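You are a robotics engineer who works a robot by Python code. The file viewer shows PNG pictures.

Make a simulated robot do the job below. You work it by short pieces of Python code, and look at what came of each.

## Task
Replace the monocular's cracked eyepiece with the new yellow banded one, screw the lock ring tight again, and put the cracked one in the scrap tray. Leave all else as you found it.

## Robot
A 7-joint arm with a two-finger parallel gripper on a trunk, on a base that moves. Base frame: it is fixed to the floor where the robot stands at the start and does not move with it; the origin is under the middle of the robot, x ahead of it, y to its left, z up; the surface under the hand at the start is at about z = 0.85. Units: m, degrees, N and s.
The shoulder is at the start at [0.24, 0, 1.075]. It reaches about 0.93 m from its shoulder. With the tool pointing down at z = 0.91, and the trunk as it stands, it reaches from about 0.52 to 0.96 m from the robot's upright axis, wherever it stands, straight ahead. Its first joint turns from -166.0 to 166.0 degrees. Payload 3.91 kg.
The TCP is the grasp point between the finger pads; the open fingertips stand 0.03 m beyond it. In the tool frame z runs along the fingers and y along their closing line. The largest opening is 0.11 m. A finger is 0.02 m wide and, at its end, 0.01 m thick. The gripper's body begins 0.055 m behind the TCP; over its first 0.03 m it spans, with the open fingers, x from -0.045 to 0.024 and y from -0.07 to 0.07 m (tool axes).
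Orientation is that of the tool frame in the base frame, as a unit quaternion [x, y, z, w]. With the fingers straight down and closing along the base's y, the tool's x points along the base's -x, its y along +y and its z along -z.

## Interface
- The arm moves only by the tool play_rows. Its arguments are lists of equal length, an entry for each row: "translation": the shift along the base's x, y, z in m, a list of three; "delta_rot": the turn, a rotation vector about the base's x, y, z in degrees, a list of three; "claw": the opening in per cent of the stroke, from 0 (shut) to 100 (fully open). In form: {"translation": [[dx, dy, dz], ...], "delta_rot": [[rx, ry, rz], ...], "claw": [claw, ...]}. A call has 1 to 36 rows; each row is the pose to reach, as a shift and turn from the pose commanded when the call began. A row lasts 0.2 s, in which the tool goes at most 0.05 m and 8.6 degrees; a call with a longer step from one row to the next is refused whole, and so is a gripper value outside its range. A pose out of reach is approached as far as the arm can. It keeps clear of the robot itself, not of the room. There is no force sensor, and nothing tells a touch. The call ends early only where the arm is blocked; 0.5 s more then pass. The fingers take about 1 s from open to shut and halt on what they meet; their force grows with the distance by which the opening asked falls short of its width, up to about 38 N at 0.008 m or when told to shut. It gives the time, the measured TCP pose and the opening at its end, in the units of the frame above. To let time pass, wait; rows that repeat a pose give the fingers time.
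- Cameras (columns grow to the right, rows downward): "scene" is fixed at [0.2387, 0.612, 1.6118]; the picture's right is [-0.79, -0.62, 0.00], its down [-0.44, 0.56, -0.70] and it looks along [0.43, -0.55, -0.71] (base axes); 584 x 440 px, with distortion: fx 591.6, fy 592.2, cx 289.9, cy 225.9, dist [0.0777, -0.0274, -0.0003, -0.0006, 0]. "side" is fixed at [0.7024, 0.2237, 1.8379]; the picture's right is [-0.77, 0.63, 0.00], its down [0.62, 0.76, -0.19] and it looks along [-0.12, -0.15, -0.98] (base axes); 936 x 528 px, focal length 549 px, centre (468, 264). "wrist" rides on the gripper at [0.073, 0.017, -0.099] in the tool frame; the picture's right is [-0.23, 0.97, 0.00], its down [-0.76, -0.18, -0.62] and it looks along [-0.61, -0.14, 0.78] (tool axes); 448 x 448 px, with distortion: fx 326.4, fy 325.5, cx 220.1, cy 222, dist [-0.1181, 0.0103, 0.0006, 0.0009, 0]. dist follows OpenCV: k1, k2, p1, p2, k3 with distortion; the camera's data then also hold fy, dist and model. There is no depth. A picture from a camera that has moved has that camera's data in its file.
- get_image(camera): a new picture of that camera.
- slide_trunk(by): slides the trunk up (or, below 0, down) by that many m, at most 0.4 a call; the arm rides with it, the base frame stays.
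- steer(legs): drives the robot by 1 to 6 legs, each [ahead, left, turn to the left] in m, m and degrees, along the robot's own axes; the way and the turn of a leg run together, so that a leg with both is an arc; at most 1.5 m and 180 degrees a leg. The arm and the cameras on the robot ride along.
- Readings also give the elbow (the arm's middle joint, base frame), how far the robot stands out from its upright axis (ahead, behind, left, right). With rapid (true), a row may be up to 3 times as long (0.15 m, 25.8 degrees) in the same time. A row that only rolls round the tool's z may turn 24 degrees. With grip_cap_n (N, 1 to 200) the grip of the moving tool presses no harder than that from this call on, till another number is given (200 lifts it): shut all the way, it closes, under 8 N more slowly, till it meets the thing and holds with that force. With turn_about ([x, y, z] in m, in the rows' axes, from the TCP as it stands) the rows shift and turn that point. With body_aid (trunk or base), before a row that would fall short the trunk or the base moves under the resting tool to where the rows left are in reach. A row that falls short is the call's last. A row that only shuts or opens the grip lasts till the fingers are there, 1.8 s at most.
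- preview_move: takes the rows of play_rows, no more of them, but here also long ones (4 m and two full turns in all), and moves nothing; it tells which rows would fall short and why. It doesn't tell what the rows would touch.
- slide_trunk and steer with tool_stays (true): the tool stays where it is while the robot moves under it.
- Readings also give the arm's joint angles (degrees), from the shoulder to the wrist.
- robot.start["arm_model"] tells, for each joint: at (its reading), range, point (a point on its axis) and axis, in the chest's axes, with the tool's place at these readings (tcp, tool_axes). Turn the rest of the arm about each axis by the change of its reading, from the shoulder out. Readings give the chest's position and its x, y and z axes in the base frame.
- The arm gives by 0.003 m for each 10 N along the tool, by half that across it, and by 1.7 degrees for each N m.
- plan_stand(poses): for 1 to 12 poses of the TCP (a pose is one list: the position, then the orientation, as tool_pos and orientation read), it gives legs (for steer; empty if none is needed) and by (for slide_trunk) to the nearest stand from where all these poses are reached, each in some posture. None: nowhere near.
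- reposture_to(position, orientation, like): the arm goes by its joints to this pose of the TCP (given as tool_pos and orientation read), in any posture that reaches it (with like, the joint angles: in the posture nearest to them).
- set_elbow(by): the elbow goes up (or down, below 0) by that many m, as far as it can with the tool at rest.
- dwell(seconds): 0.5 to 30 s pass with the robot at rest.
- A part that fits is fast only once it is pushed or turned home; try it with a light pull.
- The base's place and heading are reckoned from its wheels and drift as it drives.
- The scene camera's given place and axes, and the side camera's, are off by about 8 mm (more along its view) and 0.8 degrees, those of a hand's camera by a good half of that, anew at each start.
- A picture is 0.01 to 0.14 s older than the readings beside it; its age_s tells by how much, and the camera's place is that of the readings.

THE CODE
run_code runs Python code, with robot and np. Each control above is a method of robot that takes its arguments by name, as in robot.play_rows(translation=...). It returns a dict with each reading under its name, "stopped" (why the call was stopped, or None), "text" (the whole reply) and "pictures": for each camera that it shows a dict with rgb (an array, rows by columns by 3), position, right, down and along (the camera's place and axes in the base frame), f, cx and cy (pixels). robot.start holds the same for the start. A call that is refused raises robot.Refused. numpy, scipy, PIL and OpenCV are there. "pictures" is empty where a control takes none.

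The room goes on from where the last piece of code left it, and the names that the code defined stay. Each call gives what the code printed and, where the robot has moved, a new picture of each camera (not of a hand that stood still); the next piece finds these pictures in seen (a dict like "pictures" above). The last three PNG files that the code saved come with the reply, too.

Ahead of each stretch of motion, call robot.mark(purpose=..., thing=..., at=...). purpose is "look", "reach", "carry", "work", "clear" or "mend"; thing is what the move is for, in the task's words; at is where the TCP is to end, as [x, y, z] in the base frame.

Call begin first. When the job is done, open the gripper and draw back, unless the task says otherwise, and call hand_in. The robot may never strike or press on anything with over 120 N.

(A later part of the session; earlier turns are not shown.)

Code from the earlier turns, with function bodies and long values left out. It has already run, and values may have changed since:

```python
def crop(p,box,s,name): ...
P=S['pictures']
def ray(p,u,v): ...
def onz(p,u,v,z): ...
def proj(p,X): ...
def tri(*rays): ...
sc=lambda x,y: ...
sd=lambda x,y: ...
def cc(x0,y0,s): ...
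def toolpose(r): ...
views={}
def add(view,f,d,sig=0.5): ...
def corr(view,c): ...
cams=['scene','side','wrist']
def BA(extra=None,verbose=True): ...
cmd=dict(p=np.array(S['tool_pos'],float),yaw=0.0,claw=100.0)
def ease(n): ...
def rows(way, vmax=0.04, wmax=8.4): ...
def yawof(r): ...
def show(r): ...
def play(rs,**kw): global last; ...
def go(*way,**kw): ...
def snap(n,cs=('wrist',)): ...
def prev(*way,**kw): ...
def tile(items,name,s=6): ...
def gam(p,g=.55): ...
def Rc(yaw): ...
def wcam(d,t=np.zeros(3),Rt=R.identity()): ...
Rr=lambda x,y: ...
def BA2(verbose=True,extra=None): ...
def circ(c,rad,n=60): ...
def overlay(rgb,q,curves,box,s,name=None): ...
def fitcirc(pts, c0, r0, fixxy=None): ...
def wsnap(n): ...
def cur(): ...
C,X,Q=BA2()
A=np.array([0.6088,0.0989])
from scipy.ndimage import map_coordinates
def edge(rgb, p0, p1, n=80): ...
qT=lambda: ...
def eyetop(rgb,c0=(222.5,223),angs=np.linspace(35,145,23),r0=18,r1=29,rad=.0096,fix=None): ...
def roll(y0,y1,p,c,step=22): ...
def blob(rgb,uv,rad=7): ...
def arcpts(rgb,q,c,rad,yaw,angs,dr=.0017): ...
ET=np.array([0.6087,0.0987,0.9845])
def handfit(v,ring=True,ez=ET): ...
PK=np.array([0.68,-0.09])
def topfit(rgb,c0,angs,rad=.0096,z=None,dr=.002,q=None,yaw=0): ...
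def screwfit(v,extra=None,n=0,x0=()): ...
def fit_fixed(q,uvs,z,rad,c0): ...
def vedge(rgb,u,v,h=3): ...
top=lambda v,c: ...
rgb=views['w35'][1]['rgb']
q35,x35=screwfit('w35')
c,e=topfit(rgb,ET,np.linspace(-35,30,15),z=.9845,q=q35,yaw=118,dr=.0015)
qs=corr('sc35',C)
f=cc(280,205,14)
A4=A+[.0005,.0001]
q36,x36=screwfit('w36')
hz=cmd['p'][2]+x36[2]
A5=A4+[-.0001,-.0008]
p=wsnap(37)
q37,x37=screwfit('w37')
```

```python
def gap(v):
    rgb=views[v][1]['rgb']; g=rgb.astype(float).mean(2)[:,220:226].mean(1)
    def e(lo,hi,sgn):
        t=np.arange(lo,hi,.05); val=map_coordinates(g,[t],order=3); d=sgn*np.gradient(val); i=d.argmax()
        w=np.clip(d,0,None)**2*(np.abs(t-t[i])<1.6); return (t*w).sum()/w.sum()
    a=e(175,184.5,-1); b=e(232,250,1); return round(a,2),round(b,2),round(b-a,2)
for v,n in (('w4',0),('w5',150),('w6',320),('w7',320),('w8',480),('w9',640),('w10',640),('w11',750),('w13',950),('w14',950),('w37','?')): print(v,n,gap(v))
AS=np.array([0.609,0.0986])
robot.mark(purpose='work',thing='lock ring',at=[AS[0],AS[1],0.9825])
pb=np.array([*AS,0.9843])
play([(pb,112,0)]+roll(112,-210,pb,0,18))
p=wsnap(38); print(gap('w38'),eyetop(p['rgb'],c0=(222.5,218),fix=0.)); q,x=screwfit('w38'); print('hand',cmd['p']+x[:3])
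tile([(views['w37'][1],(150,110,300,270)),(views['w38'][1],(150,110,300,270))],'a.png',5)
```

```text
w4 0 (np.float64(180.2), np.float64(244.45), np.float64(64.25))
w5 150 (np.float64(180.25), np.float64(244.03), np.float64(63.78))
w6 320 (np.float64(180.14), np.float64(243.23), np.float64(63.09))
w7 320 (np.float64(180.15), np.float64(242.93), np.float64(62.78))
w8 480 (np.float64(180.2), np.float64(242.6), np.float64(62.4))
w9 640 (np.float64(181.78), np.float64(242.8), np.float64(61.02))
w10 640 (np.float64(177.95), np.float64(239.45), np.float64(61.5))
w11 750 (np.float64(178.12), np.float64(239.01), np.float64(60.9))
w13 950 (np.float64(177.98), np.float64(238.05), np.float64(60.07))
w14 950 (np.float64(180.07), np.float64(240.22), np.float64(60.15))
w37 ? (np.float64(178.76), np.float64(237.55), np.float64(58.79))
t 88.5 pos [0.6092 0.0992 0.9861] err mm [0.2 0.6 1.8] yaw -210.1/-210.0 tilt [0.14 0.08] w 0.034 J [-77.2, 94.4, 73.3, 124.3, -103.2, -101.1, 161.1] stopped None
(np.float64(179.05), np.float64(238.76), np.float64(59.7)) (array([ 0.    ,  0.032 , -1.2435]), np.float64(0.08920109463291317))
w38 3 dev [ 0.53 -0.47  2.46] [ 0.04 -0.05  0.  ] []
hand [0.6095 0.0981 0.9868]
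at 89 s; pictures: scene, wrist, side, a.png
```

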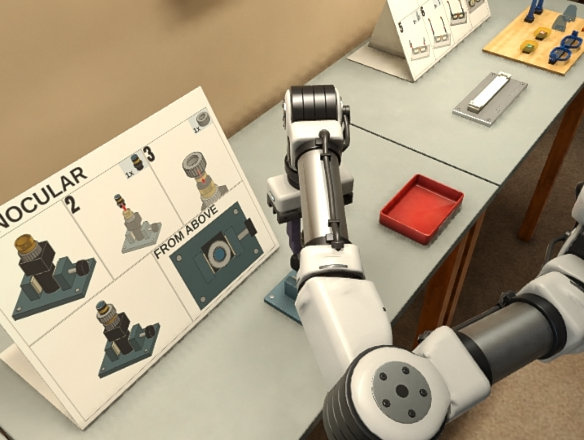

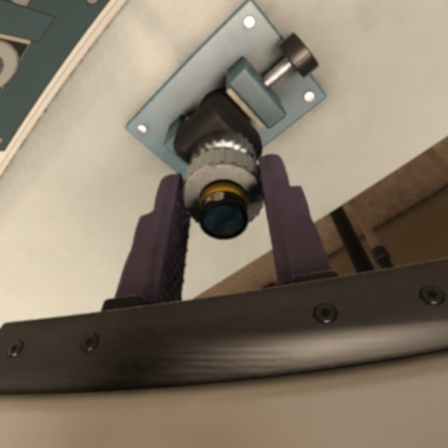

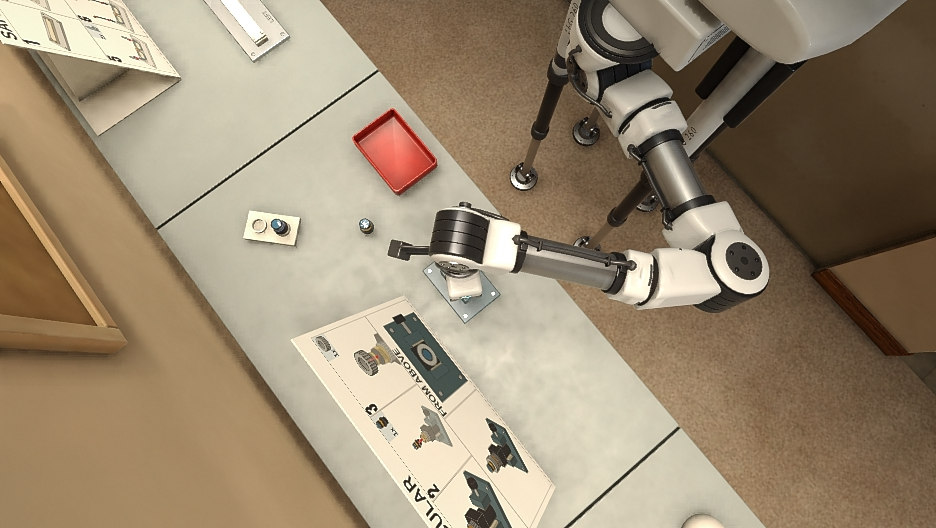

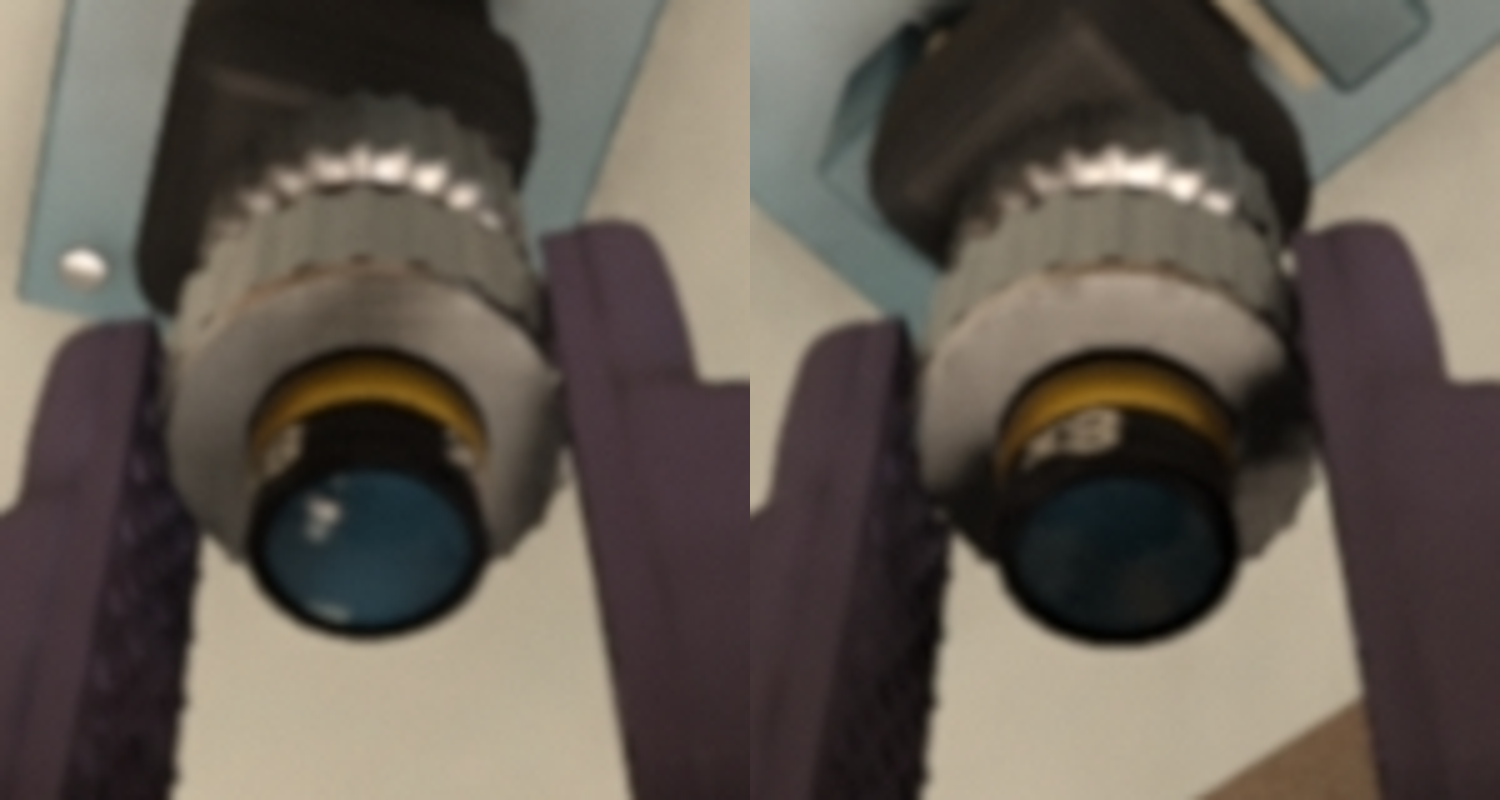

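```python
def stroke(z0,n,y1=-210,step=20,y0=120):
    pa=np.array([*AS,z0]); yy=cmd['yaw']
    play([(cmd['p'].copy(),yy,44),(pa,yy+6,44)]+roll(yy+6,y0,pa,44)+[(pa,y0,0)])
    p=wsnap(n); print(gap('w%d'%n),eyetop(p['rgb'],c0=(222.5,220),fix=0.))
    pb=pa-[0,0,.0012]
    play([(pb,y0-6,0)]+roll(y0-6,y1,pb,0,step))
    p=wsnap(n+1); print(gap('w%d'%(n+1)),eyetop(p['rgb'],c0=(222.5,220),fix=0.))
    tile([(views['w%d'%n][1],(150,110,300,270)),(views['w%d'%(n+1)][1],(150,110,300,270))],'a.png',5)
stroke(0.9848,39)
```

```text
t 94.0 pos [0.6084 0.0985 0.985 ] err mm [-0.6 -0.1  0.2] yaw 119.7/120.0 tilt [-0.1   0.06] w 0.034 J [-81.0, 110.7, 81.5, 124.3, -111.9, -85.3, -163.8] stopped None
(np.float64(180.03), np.float64(240.7), np.float64(60.66)) (array([ 0.    , -0.0236, -0.1613]), np.float64(0.06059147384027477))
t 98.3 pos [0.6081 0.0985 0.9843] err mm [-0.9 -0.1  0.7] yaw -210.0/-210.0 tilt [-0.19  0.17] w 0.034 J [-76.8, 92.7, 73.0, 124.6, -102.1, -102.6, 160.6] stopped None
(np.float64(180.17), np.float64(242.18), np.float64(62.01)) (array([ 0.    , -0.0858,  0.7629]), np.float64(0.06683799366029655))
at 98 s; pictures: scene, wrist, side, a.png
```

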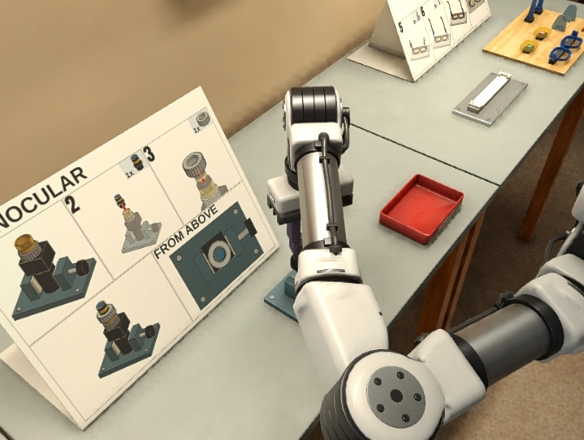

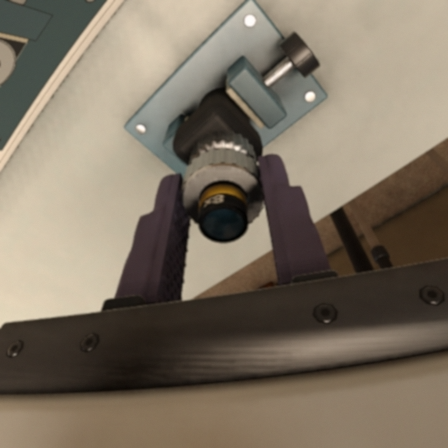

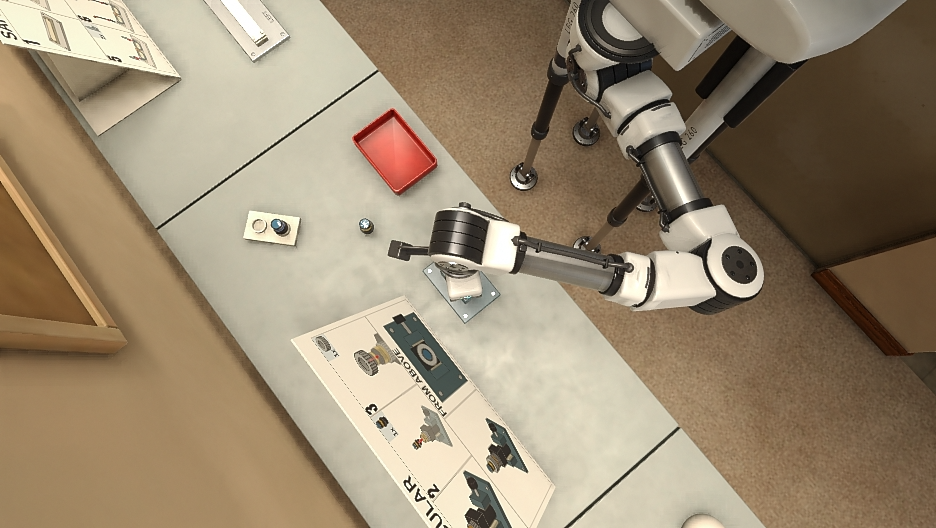

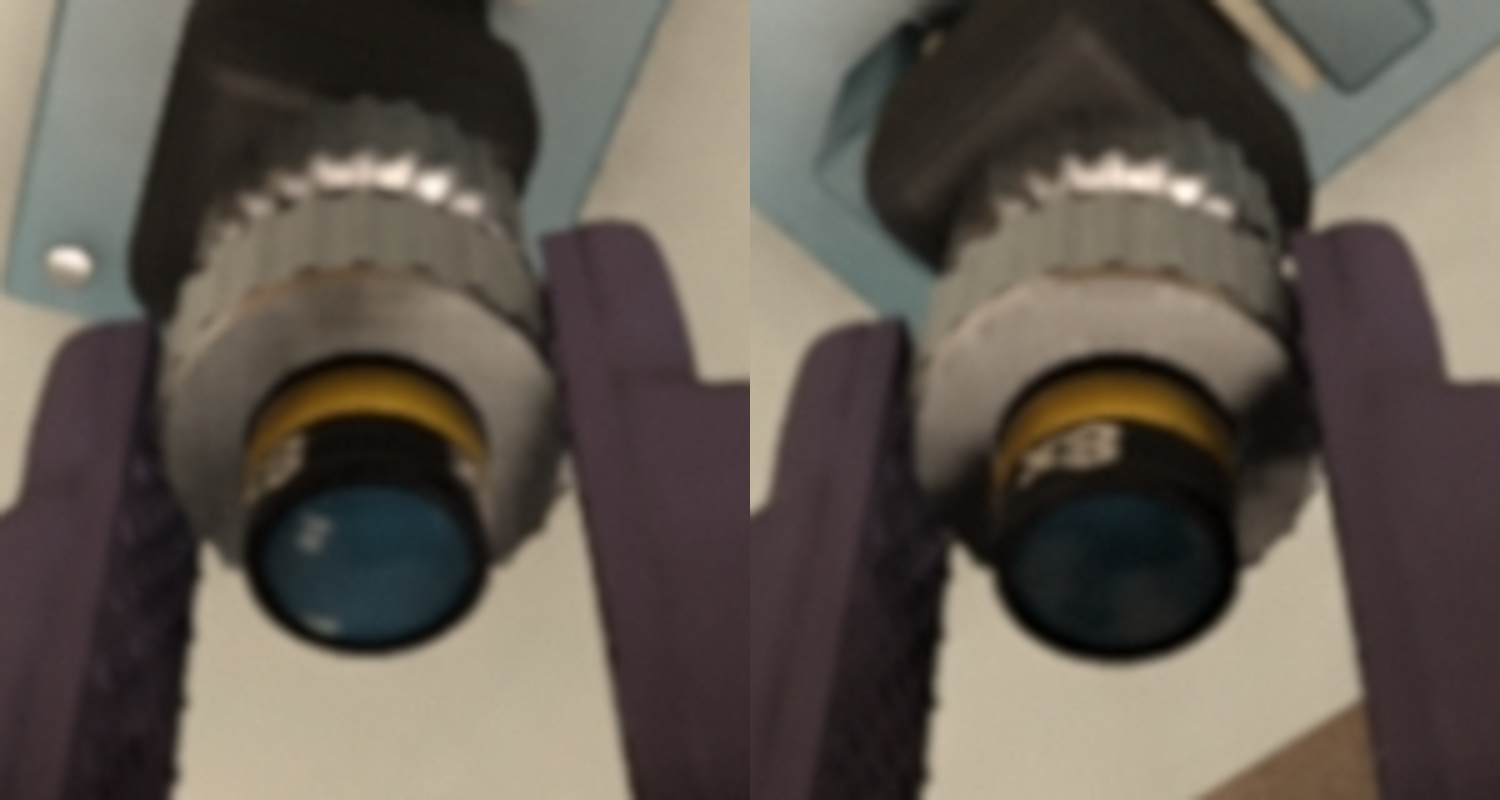

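```python
stroke(0.9839,41)
```

```text
t 103.4 pos [0.6091 0.0992 0.9842] err mm [0.1 0.6 0.3] yaw 120.3/120.0 tilt [0. 0.] w 0.034 J [-80.9, 110.1, 81.1, 124.5, -111.4, -85.7, -164.6] stopped None
(np.float64(181.3), np.float64(243.56), np.float64(62.26)) (array([ 0.    , -0.02  ,  1.6841]), np.float64(0.07160579150354562))
t 107.7 pos [0.6083 0.0984 0.9827] err mm [-0.7 -0.2  0. ] yaw -210.1/-210.0 tilt [0. 0.] w 0.034 J [-77.6, 95.6, 74.2, 124.5, -103.6, -99.7, 161.3] stopped None
(np.float64(181.36), np.float64(245.13), np.float64(63.77)) (array([ 0.    , -0.0718,  2.3383]), np.float64(0.1239045423620088))
at 108 s; pictures: scene, wrist, side, a.png
```

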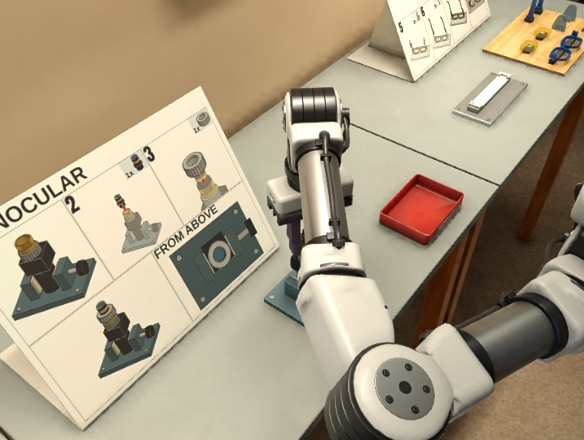

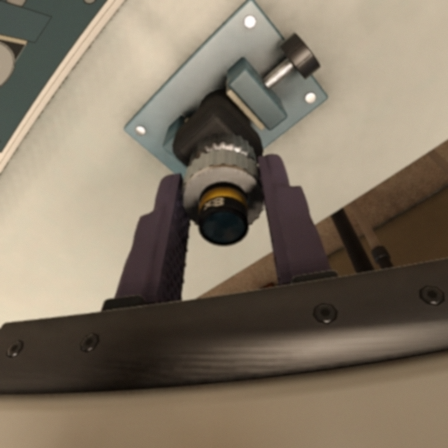

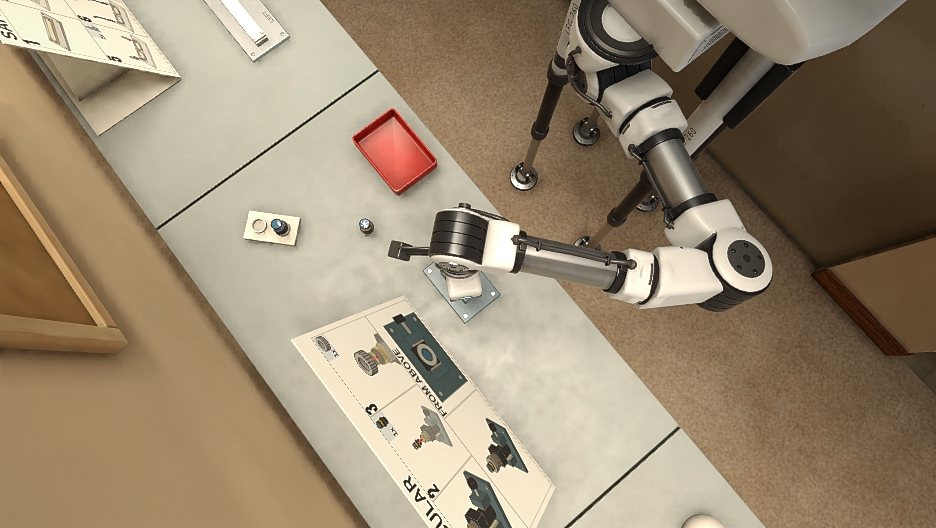

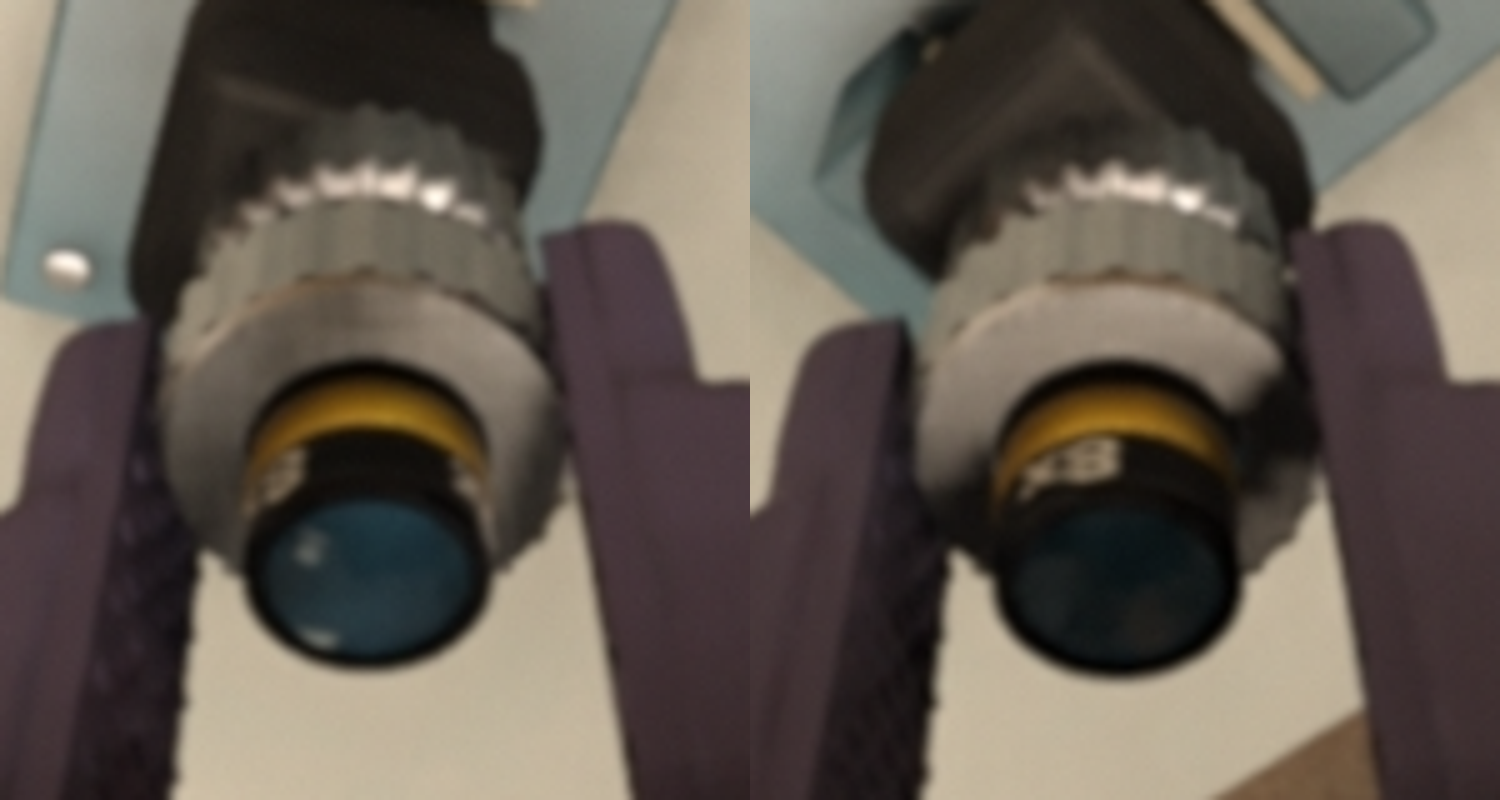

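```python
pa=np.array([*AS,0.9829])
play([(cmd['p'].copy(),-210,44),(pa,-204,44)]+roll(-204,60,pa,44)+[(pa,60,0)])
p=wsnap(43); print(gap('w43'))
pb=pa-[0,0,.0006]
play([(pb,54,0)]+roll(54,-25,pb,0,14))
p=wsnap(44); print(gap('w44'))
tile([(views['w43'][1],(150,110,300,270)),(views['w44'][1],(150,110,300,270))],'a.png',5)
def ribs(v):
    # brightness along the ring's side, as a function of angle in the tool frame
    a=np.radians(np.linspace(140,220,321)); g=views[v][1]['rgb'].astype(float).mean(2); out=0
    for z in(-.021,-.023,-.025):
        uv=proj(qT(),np.c_[.0178*np.cos(a),.0178*np.sin(a),z+0*a]); out=out+map_coordinates(g,[uv[:,1],uv[:,0]],order=3)
    out=out-np.polyval(np.polyfit(a,out,4),a); c=(out*np.hanning(len(a))*np.exp(-1j*24*a)).sum()
    return round(np.degrees(np.angle(c))/24,2),round(abs(c))
for v in('w39','w40','w41','w42','w43','w44'): print(v,ribs(v))
```

```text
t 112.5 pos [0.608  0.0983 0.983 ] err mm [-1.  -0.3  0.1] yaw 60.3/60.0 tilt [ 0.16 -0.04] w 0.034 J [-80.7, 108.4, 80.4, 124.6, -110.3, -87.1, -105.2] stopped None
(np.float64(181.38), np.float64(244.65), np.float64(63.27))
t 114.5 pos [0.6079 0.0988 0.9828] err mm [-1.1  0.2  0.5] yaw -24.5/-25.0 tilt [ 0.22 -0.05] w 0.034 J [-78.5, 98.0, 75.2, 124.5, -105.0, -97.3, -23.5] stopped None
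(np.float64(180.96), np.float64(245.22), np.float64(64.26))
w39 (np.float64(7.21), 801)
w40 (np.float64(7.17), 600)
w41 (np.float64(-6.45), 817)
w42 (np.float64(-6.72), 739)
w43 (np.float64(-5.19), 241)
w44 (np.float64(2.38), 139)
at 114 s; pictures: scene, wrist, side, a.png
```

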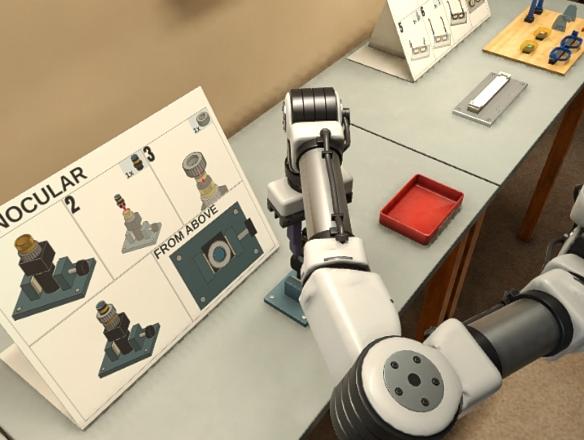

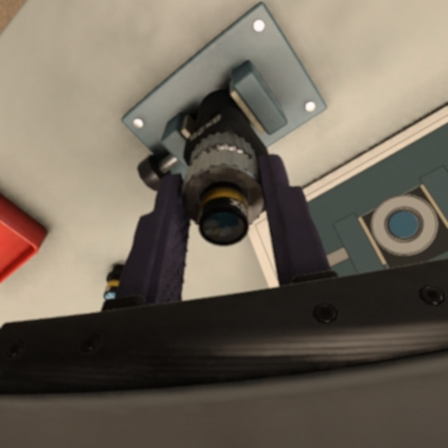

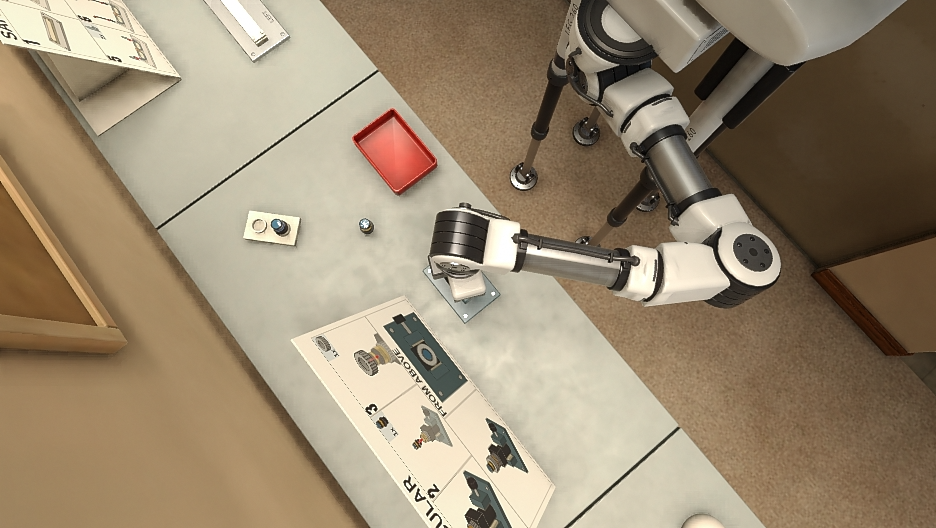

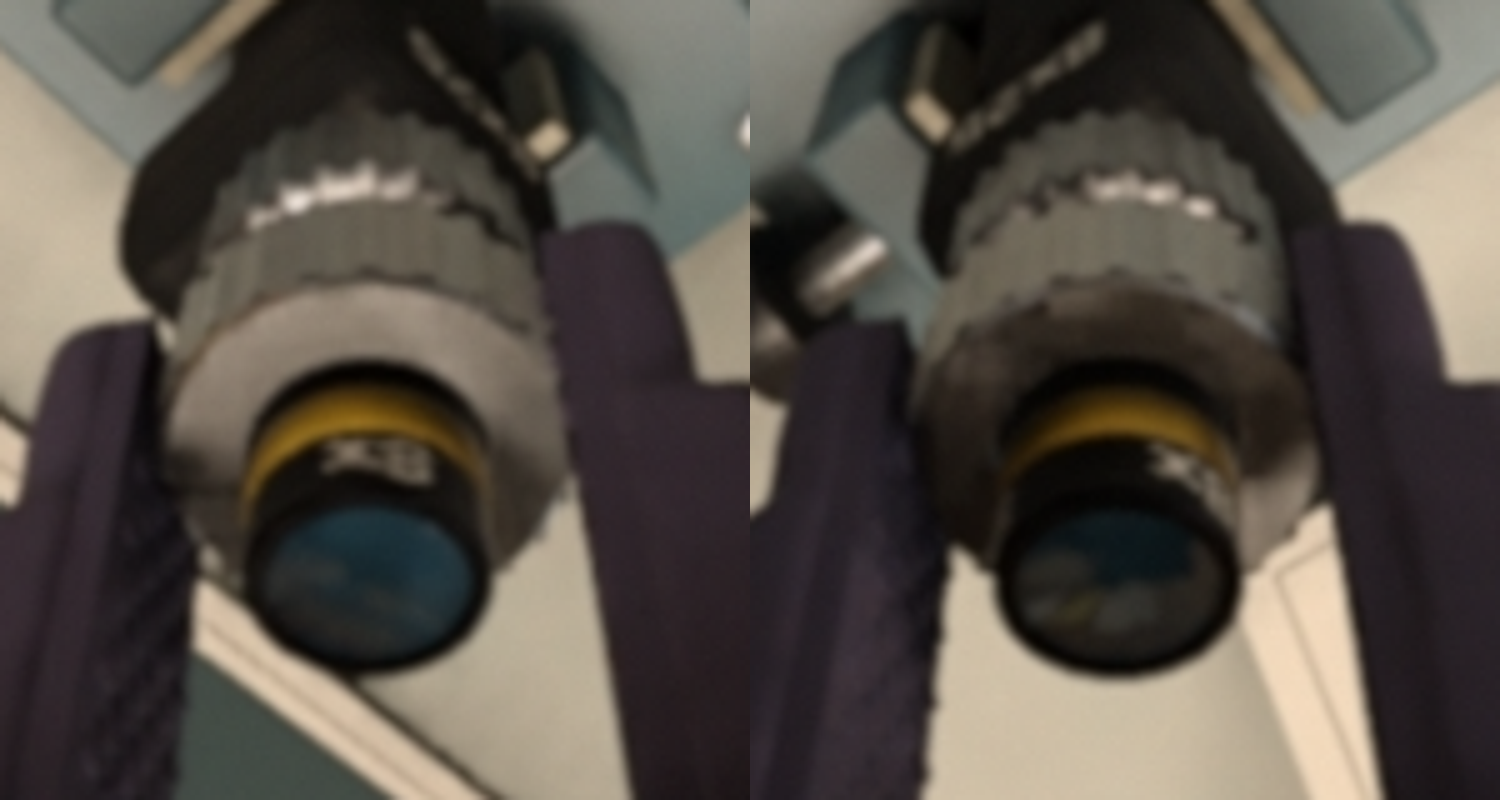

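```python
play([(pb,y,0) for y in (-30,-35,-40,-45)])
p=wsnap(45); print(gap('w45')); screwfit('w44'); screwfit('w45')
tile([(views['w44'][1],(170,130,280,250)),(views['w45'][1],(170,130,280,250))],'a.png',7)
```

```text
t 115.6 pos [0.6081 0.0988 0.9826] err mm [-0.9  0.2  0.3] yaw -44.4/-45.0 tilt [ 0.06 -0.15] w 0.0356 J [-77.9, 95.7, 74.6, 124.7, -103.6, -99.1, -4.2] stopped None
(np.float64(181.42), np.float64(245.33), np.float64(63.91))
w44 3 dev [-1.2   1.17  0.89] [-0.09  0.09  0.52] []
w45 3 dev [-0.72  1.59  0.98] [-0.16  0.13  0.83] []
at 116 s; pictures: scene, wrist, side, a.png
```

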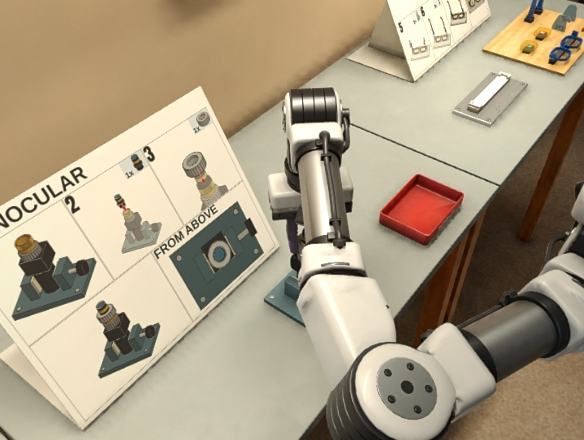

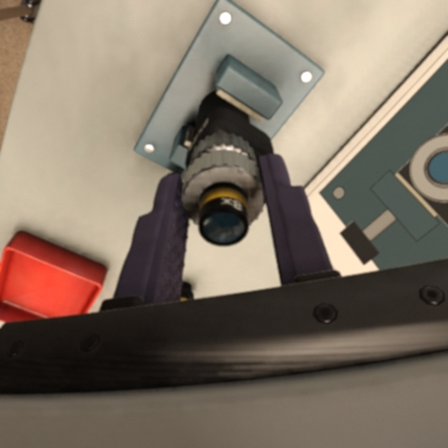

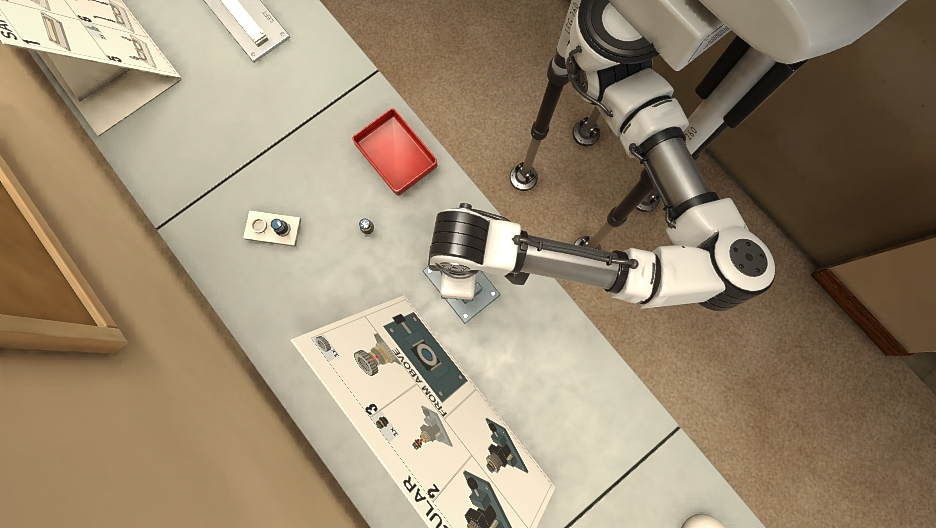

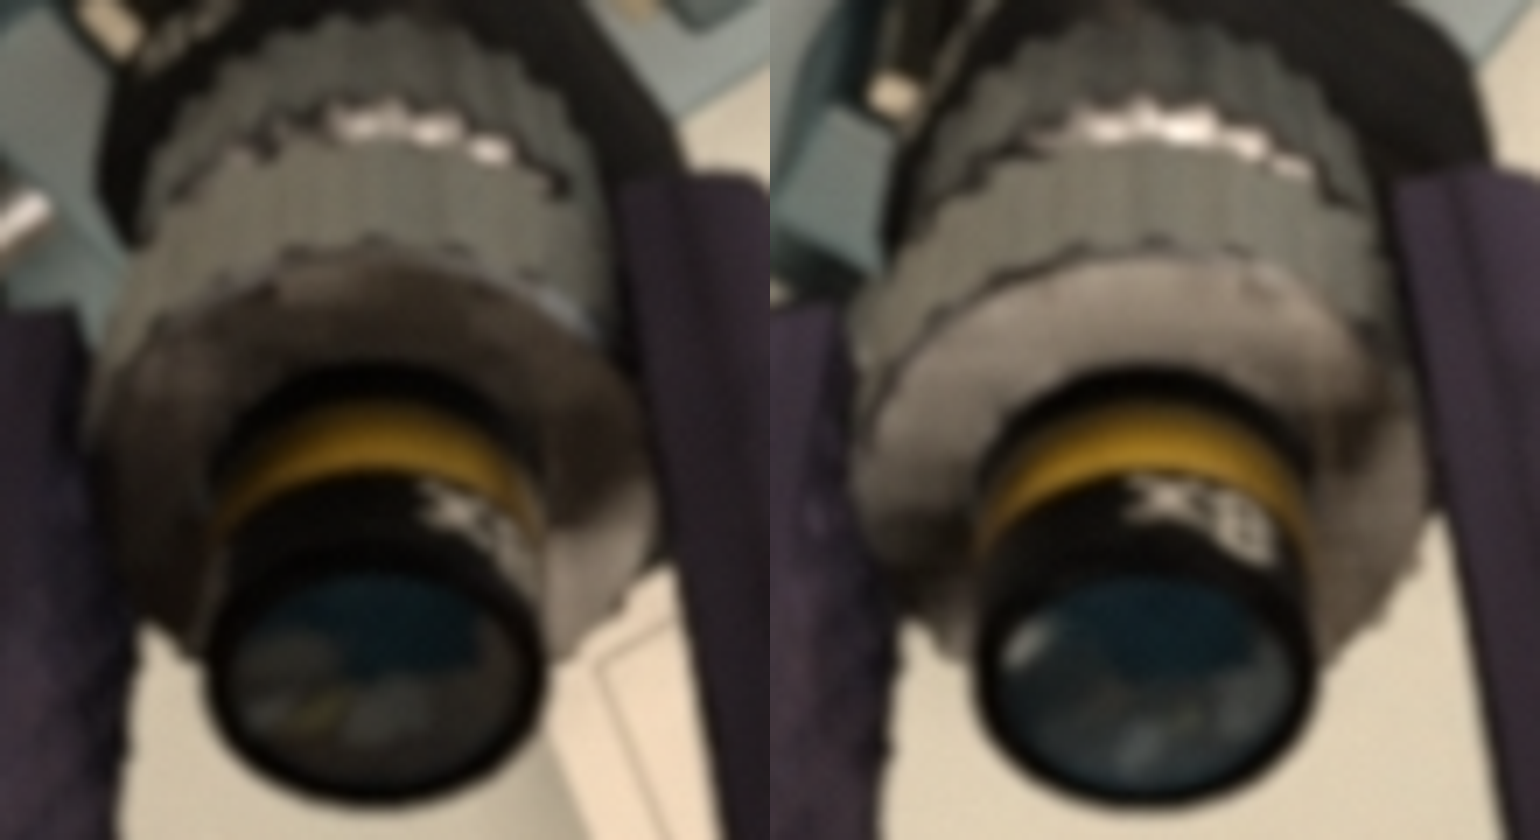

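```python
qd=Q['sd0']; ft=cc(195,0,5); qs=corr('sc17',C)
TC=[onz(qd,*ft(*u),.87) for u in [(988,543),(1208,805),(1012,957),(788,690)]]; print(np.array(TC),np.mean(TC,0))
for a,b in [((417,175),(788,690)),((463,194),(988,543)),((427,237),(1208,805)),((380,213),(1012,957))]: print(tri(ray(qs,*a),ray(qd,*ft(*b))))
robot.mark(purpose='clear',thing='lock ring',at=[AS[0],AS[1],1.03])
play([(cmd['p'].copy(),-45,46)])
p=wsnap(46); print(gap('w46'))
PG=PK+[.0008,-.0008]
robot.mark(purpose='reach',thing='cracked eyepiece',at=[PG[0],PG[1],0.897])
r=go(([*AS,1.0],-45,46,.018),([*AS,1.032],-45,46,.032),([0.625,0.055,1.04],-45,46,.048),([0.668,-0.06,0.99],-45,36,.045),([*PG,0.93],-45,36,.025)); print(r['elbow'])
p=wsnap(47)
hz=cmd['p'][2]; print(topfit(p['rgb'],[0,0,.885-hz],np.linspace(-85,85,31),z=.885-hz))
crop(views['w46'][1],(150,110,300,270),5,'a.png')
```

```text
[[ 0.5032 -0.2432  0.87  ]
 [ 0.5028 -0.1078  0.87  ]
 [ 0.5962 -0.1063  0.87  ]
 [ 0.5983 -0.2426  0.87  ]] [ 0.5501 -0.175   0.87  ]
(array([ 0.5985, -0.2427,  0.8692]), [np.float64(0.0003439006851857053), np.float64(0.00034390068518558363)])
(array([ 0.5035, -0.2425,  0.8712]), [np.float64(4.915232903652533e-05), np.float64(4.9152329036454976e-05)])
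(array([ 0.503 , -0.1079,  0.868 ]), [np.float64(0.0007934536831778732), np.float64(0.0007934536831777304)])
(array([ 0.5968, -0.1049,  0.8735]), [np.float64(0.0003181811771972355), np.float64(0.0003181811771973408)])
t 116.1 pos [0.6081 0.0988 0.9826] err mm [-0.9  0.2  0.3] yaw -44.8/-45.0 tilt [ 0.17 -0.19] w 0.0503 J [-77.9, 95.6, 74.6, 124.6, -103.6, -99.2, -3.8] stopped None
(np.float64(181.25), np.float64(245.3), np.float64(64.05))
t 118.4 pos [ 0.6789 -0.0888  0.9314] err mm [-1.9  2.   1.4] yaw -44.8/-45.0 tilt [0.04 0.11] w 0.0402 J [-46.2, 102.3, 88.5, 113.7, -101.8, -86.6, -22.4] stopped None
[0.5089, 0.2306, 1.1521]
(array([ 0.0012, -0.0009, -0.045 ]), np.float64(0.3577682163164778))
at 118 s; pictures: scene, wrist, side, a.png
```

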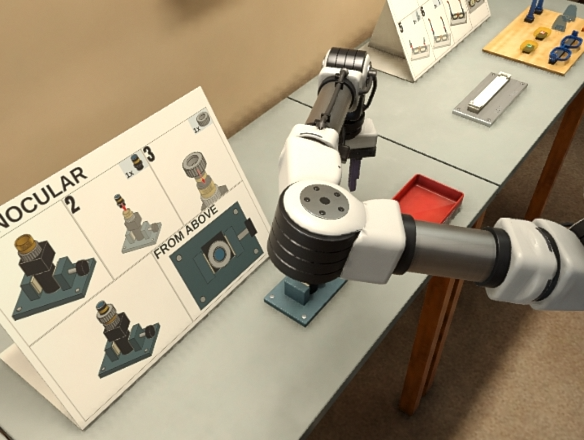

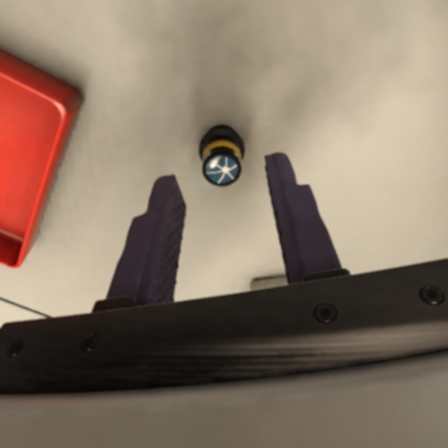

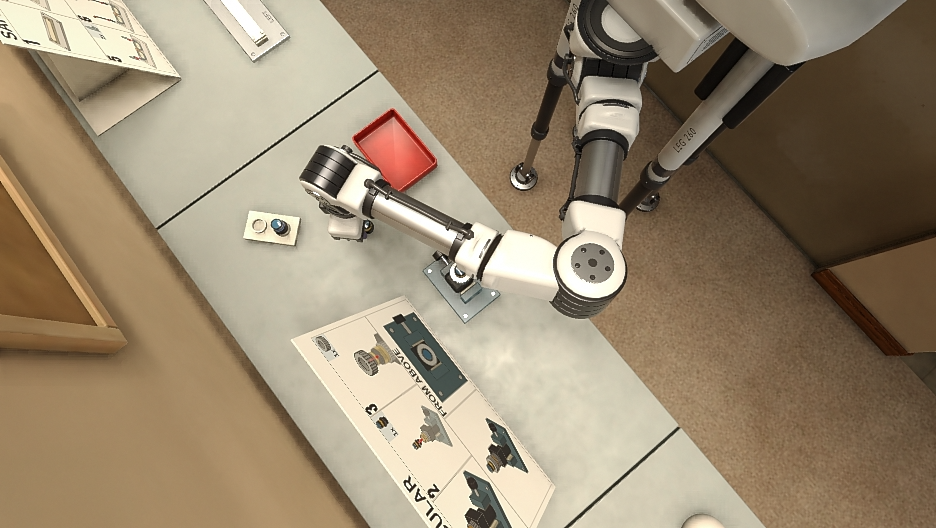

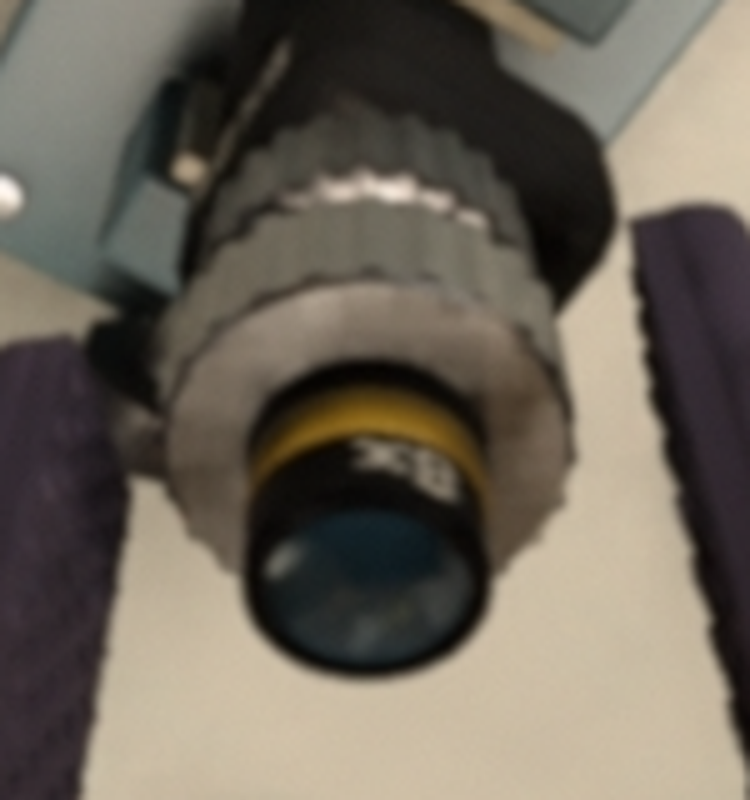

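```python
PG2=PG+[.0002,-.0013]; pg=np.array([*PG2,0.897]); T=np.array([0.553,-0.174])
prev((pg,-45,36),([*PG2,.94],-45,0),([*T,.94],-45,0),([*T,.90],-45,0))
play(rows([(pg,-45,36,.011)])+[(pg,-45,0)],grip_cap_n=25)
assert abs(last['width']-.0187)<.0015
p=wsnap(48)
robot.mark(purpose='carry',thing='cracked eyepiece',at=[T[0],T[1],0.90])
r=go(([*PG2,0.925],-45,0,.014),([0.66,-0.105,0.948],-45,0),([0.573,-0.161,0.948],-45,0),([*T,0.93],-45,0),([*T,0.908],-45,0,.011),([*T,0.8995],-45,0,.0045)); print(r['elbow'])
p=wsnap(49)
```

```text
every row is in reach
t 121.0 pos [ 0.6813 -0.0919  0.8971] err mm [0.3 0.2 0.1] yaw -44.9/-45.0 tilt [-0.06  0.15] w 0.019 J [-45.4, 99.5, 91.8, 114.1, -97.9, -84.6, -23.3] stopped None
t 123.5 pos [ 0.552  -0.1753  0.9016] err mm [-1.  -1.3  2.1] yaw -44.9/-45.0 tilt [-0.06  0.15] w 0.019 J [-37.1, 103.0, 90.6, 131.7, -99.5, -81.0, -48.9] stopped None
[0.5417, 0.181, 1.1592]
at 124 s; pictures: scene, wrist, side
```

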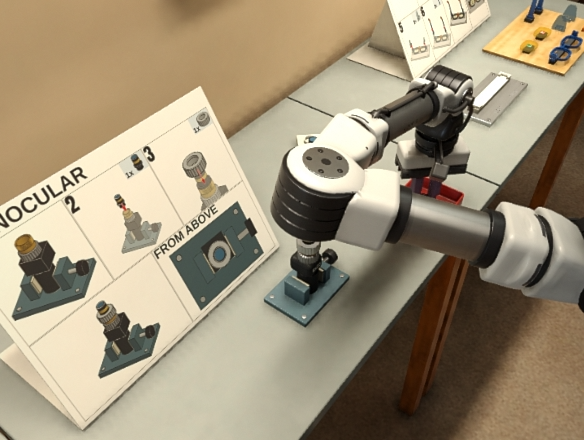

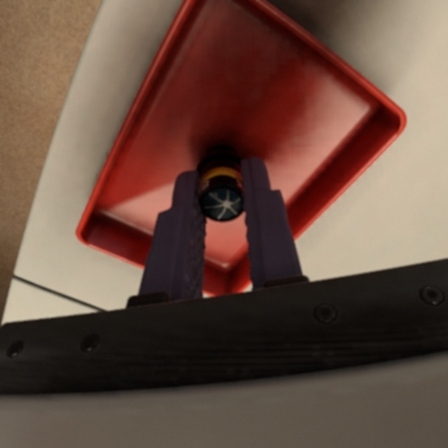

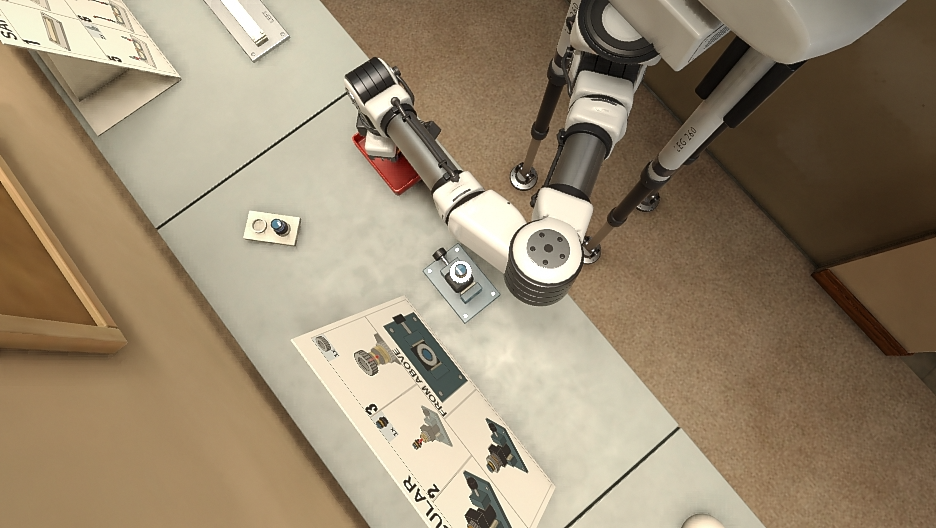

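```python
robot.mark(purpose='clear',thing='cracked eyepiece',at=[0.535,-0.178,1.07])
rs=[(cmd['p'].copy(),-45,40)]
cmd_save=dict(cmd); cmd['claw']=40
rs+=rows([([*T,0.94],-45,40,.02),([0.535,-0.178,1.07],-45,100,.035)]); cmd.update(cmd_save)
play(rs,grip_cap_n=200)
snap(50,cams)
tile([(P['side'],(230,100,520,340)),(views['sd50'][1],(230,100,520,340))],'a.png',2.6)
tile([(P['scene'],(255,215,360,330)),(views['sc50'][1],(255,215,360,330))],'b.png',7)
```

```text
t 126.1 pos [ 0.5349 -0.1779  1.0701] err mm [-0.1  0.1  0.1] yaw -44.9/-45.0 tilt [ 0.21 -0.09] w 0.11 J [-38.6, 111.6, 66.2, 124.6, -121.0, -95.7, -47.4] stopped None
at 126 s; pictures: scene, wrist, side, a.png, b.png
```

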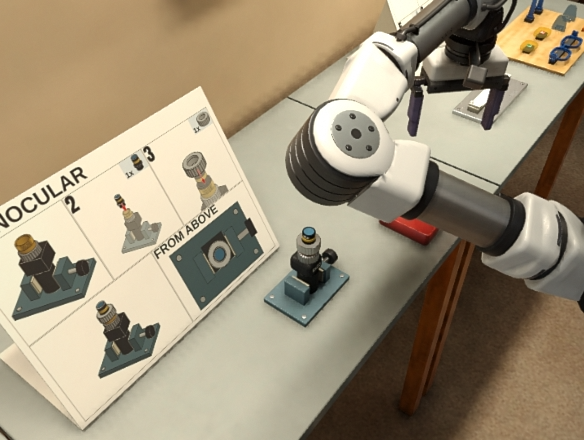

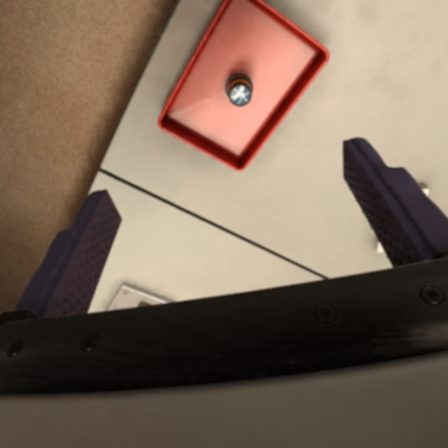

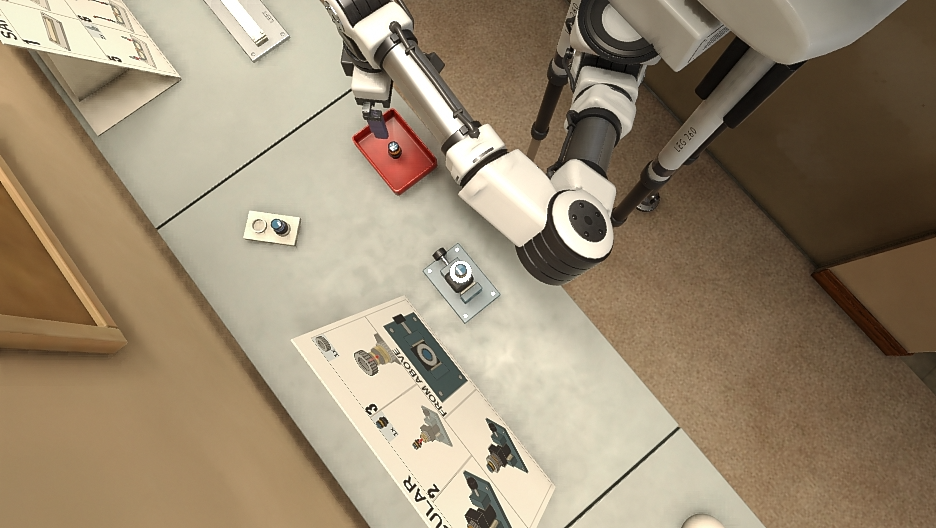

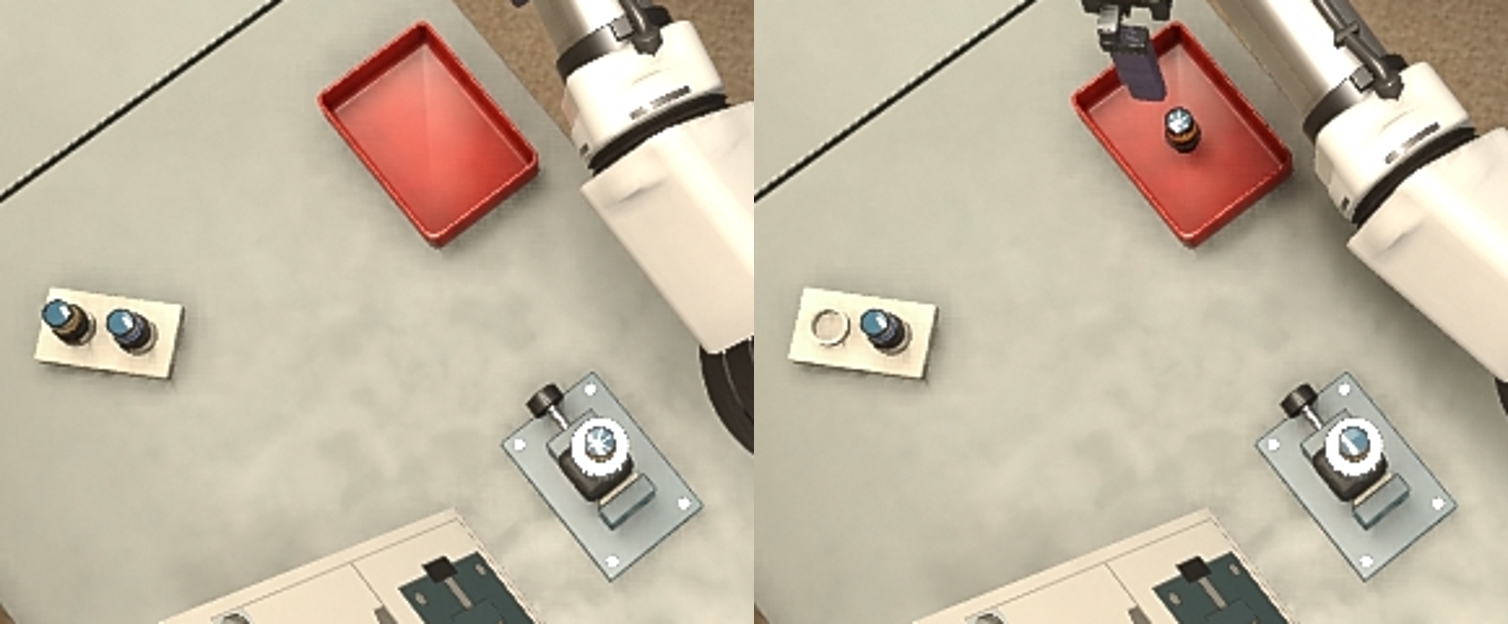

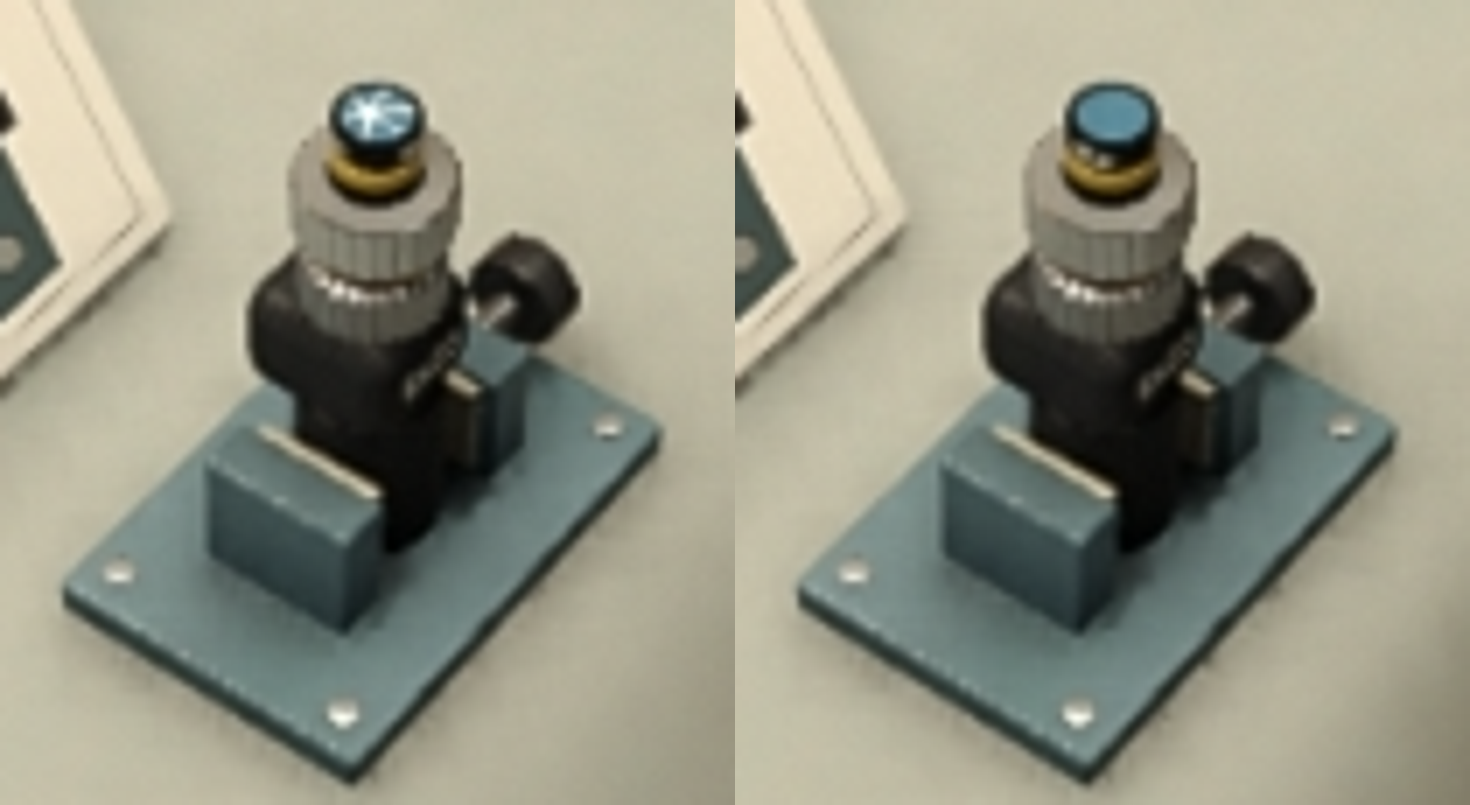

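Request:
hand_in()

```text
Handed in.
```

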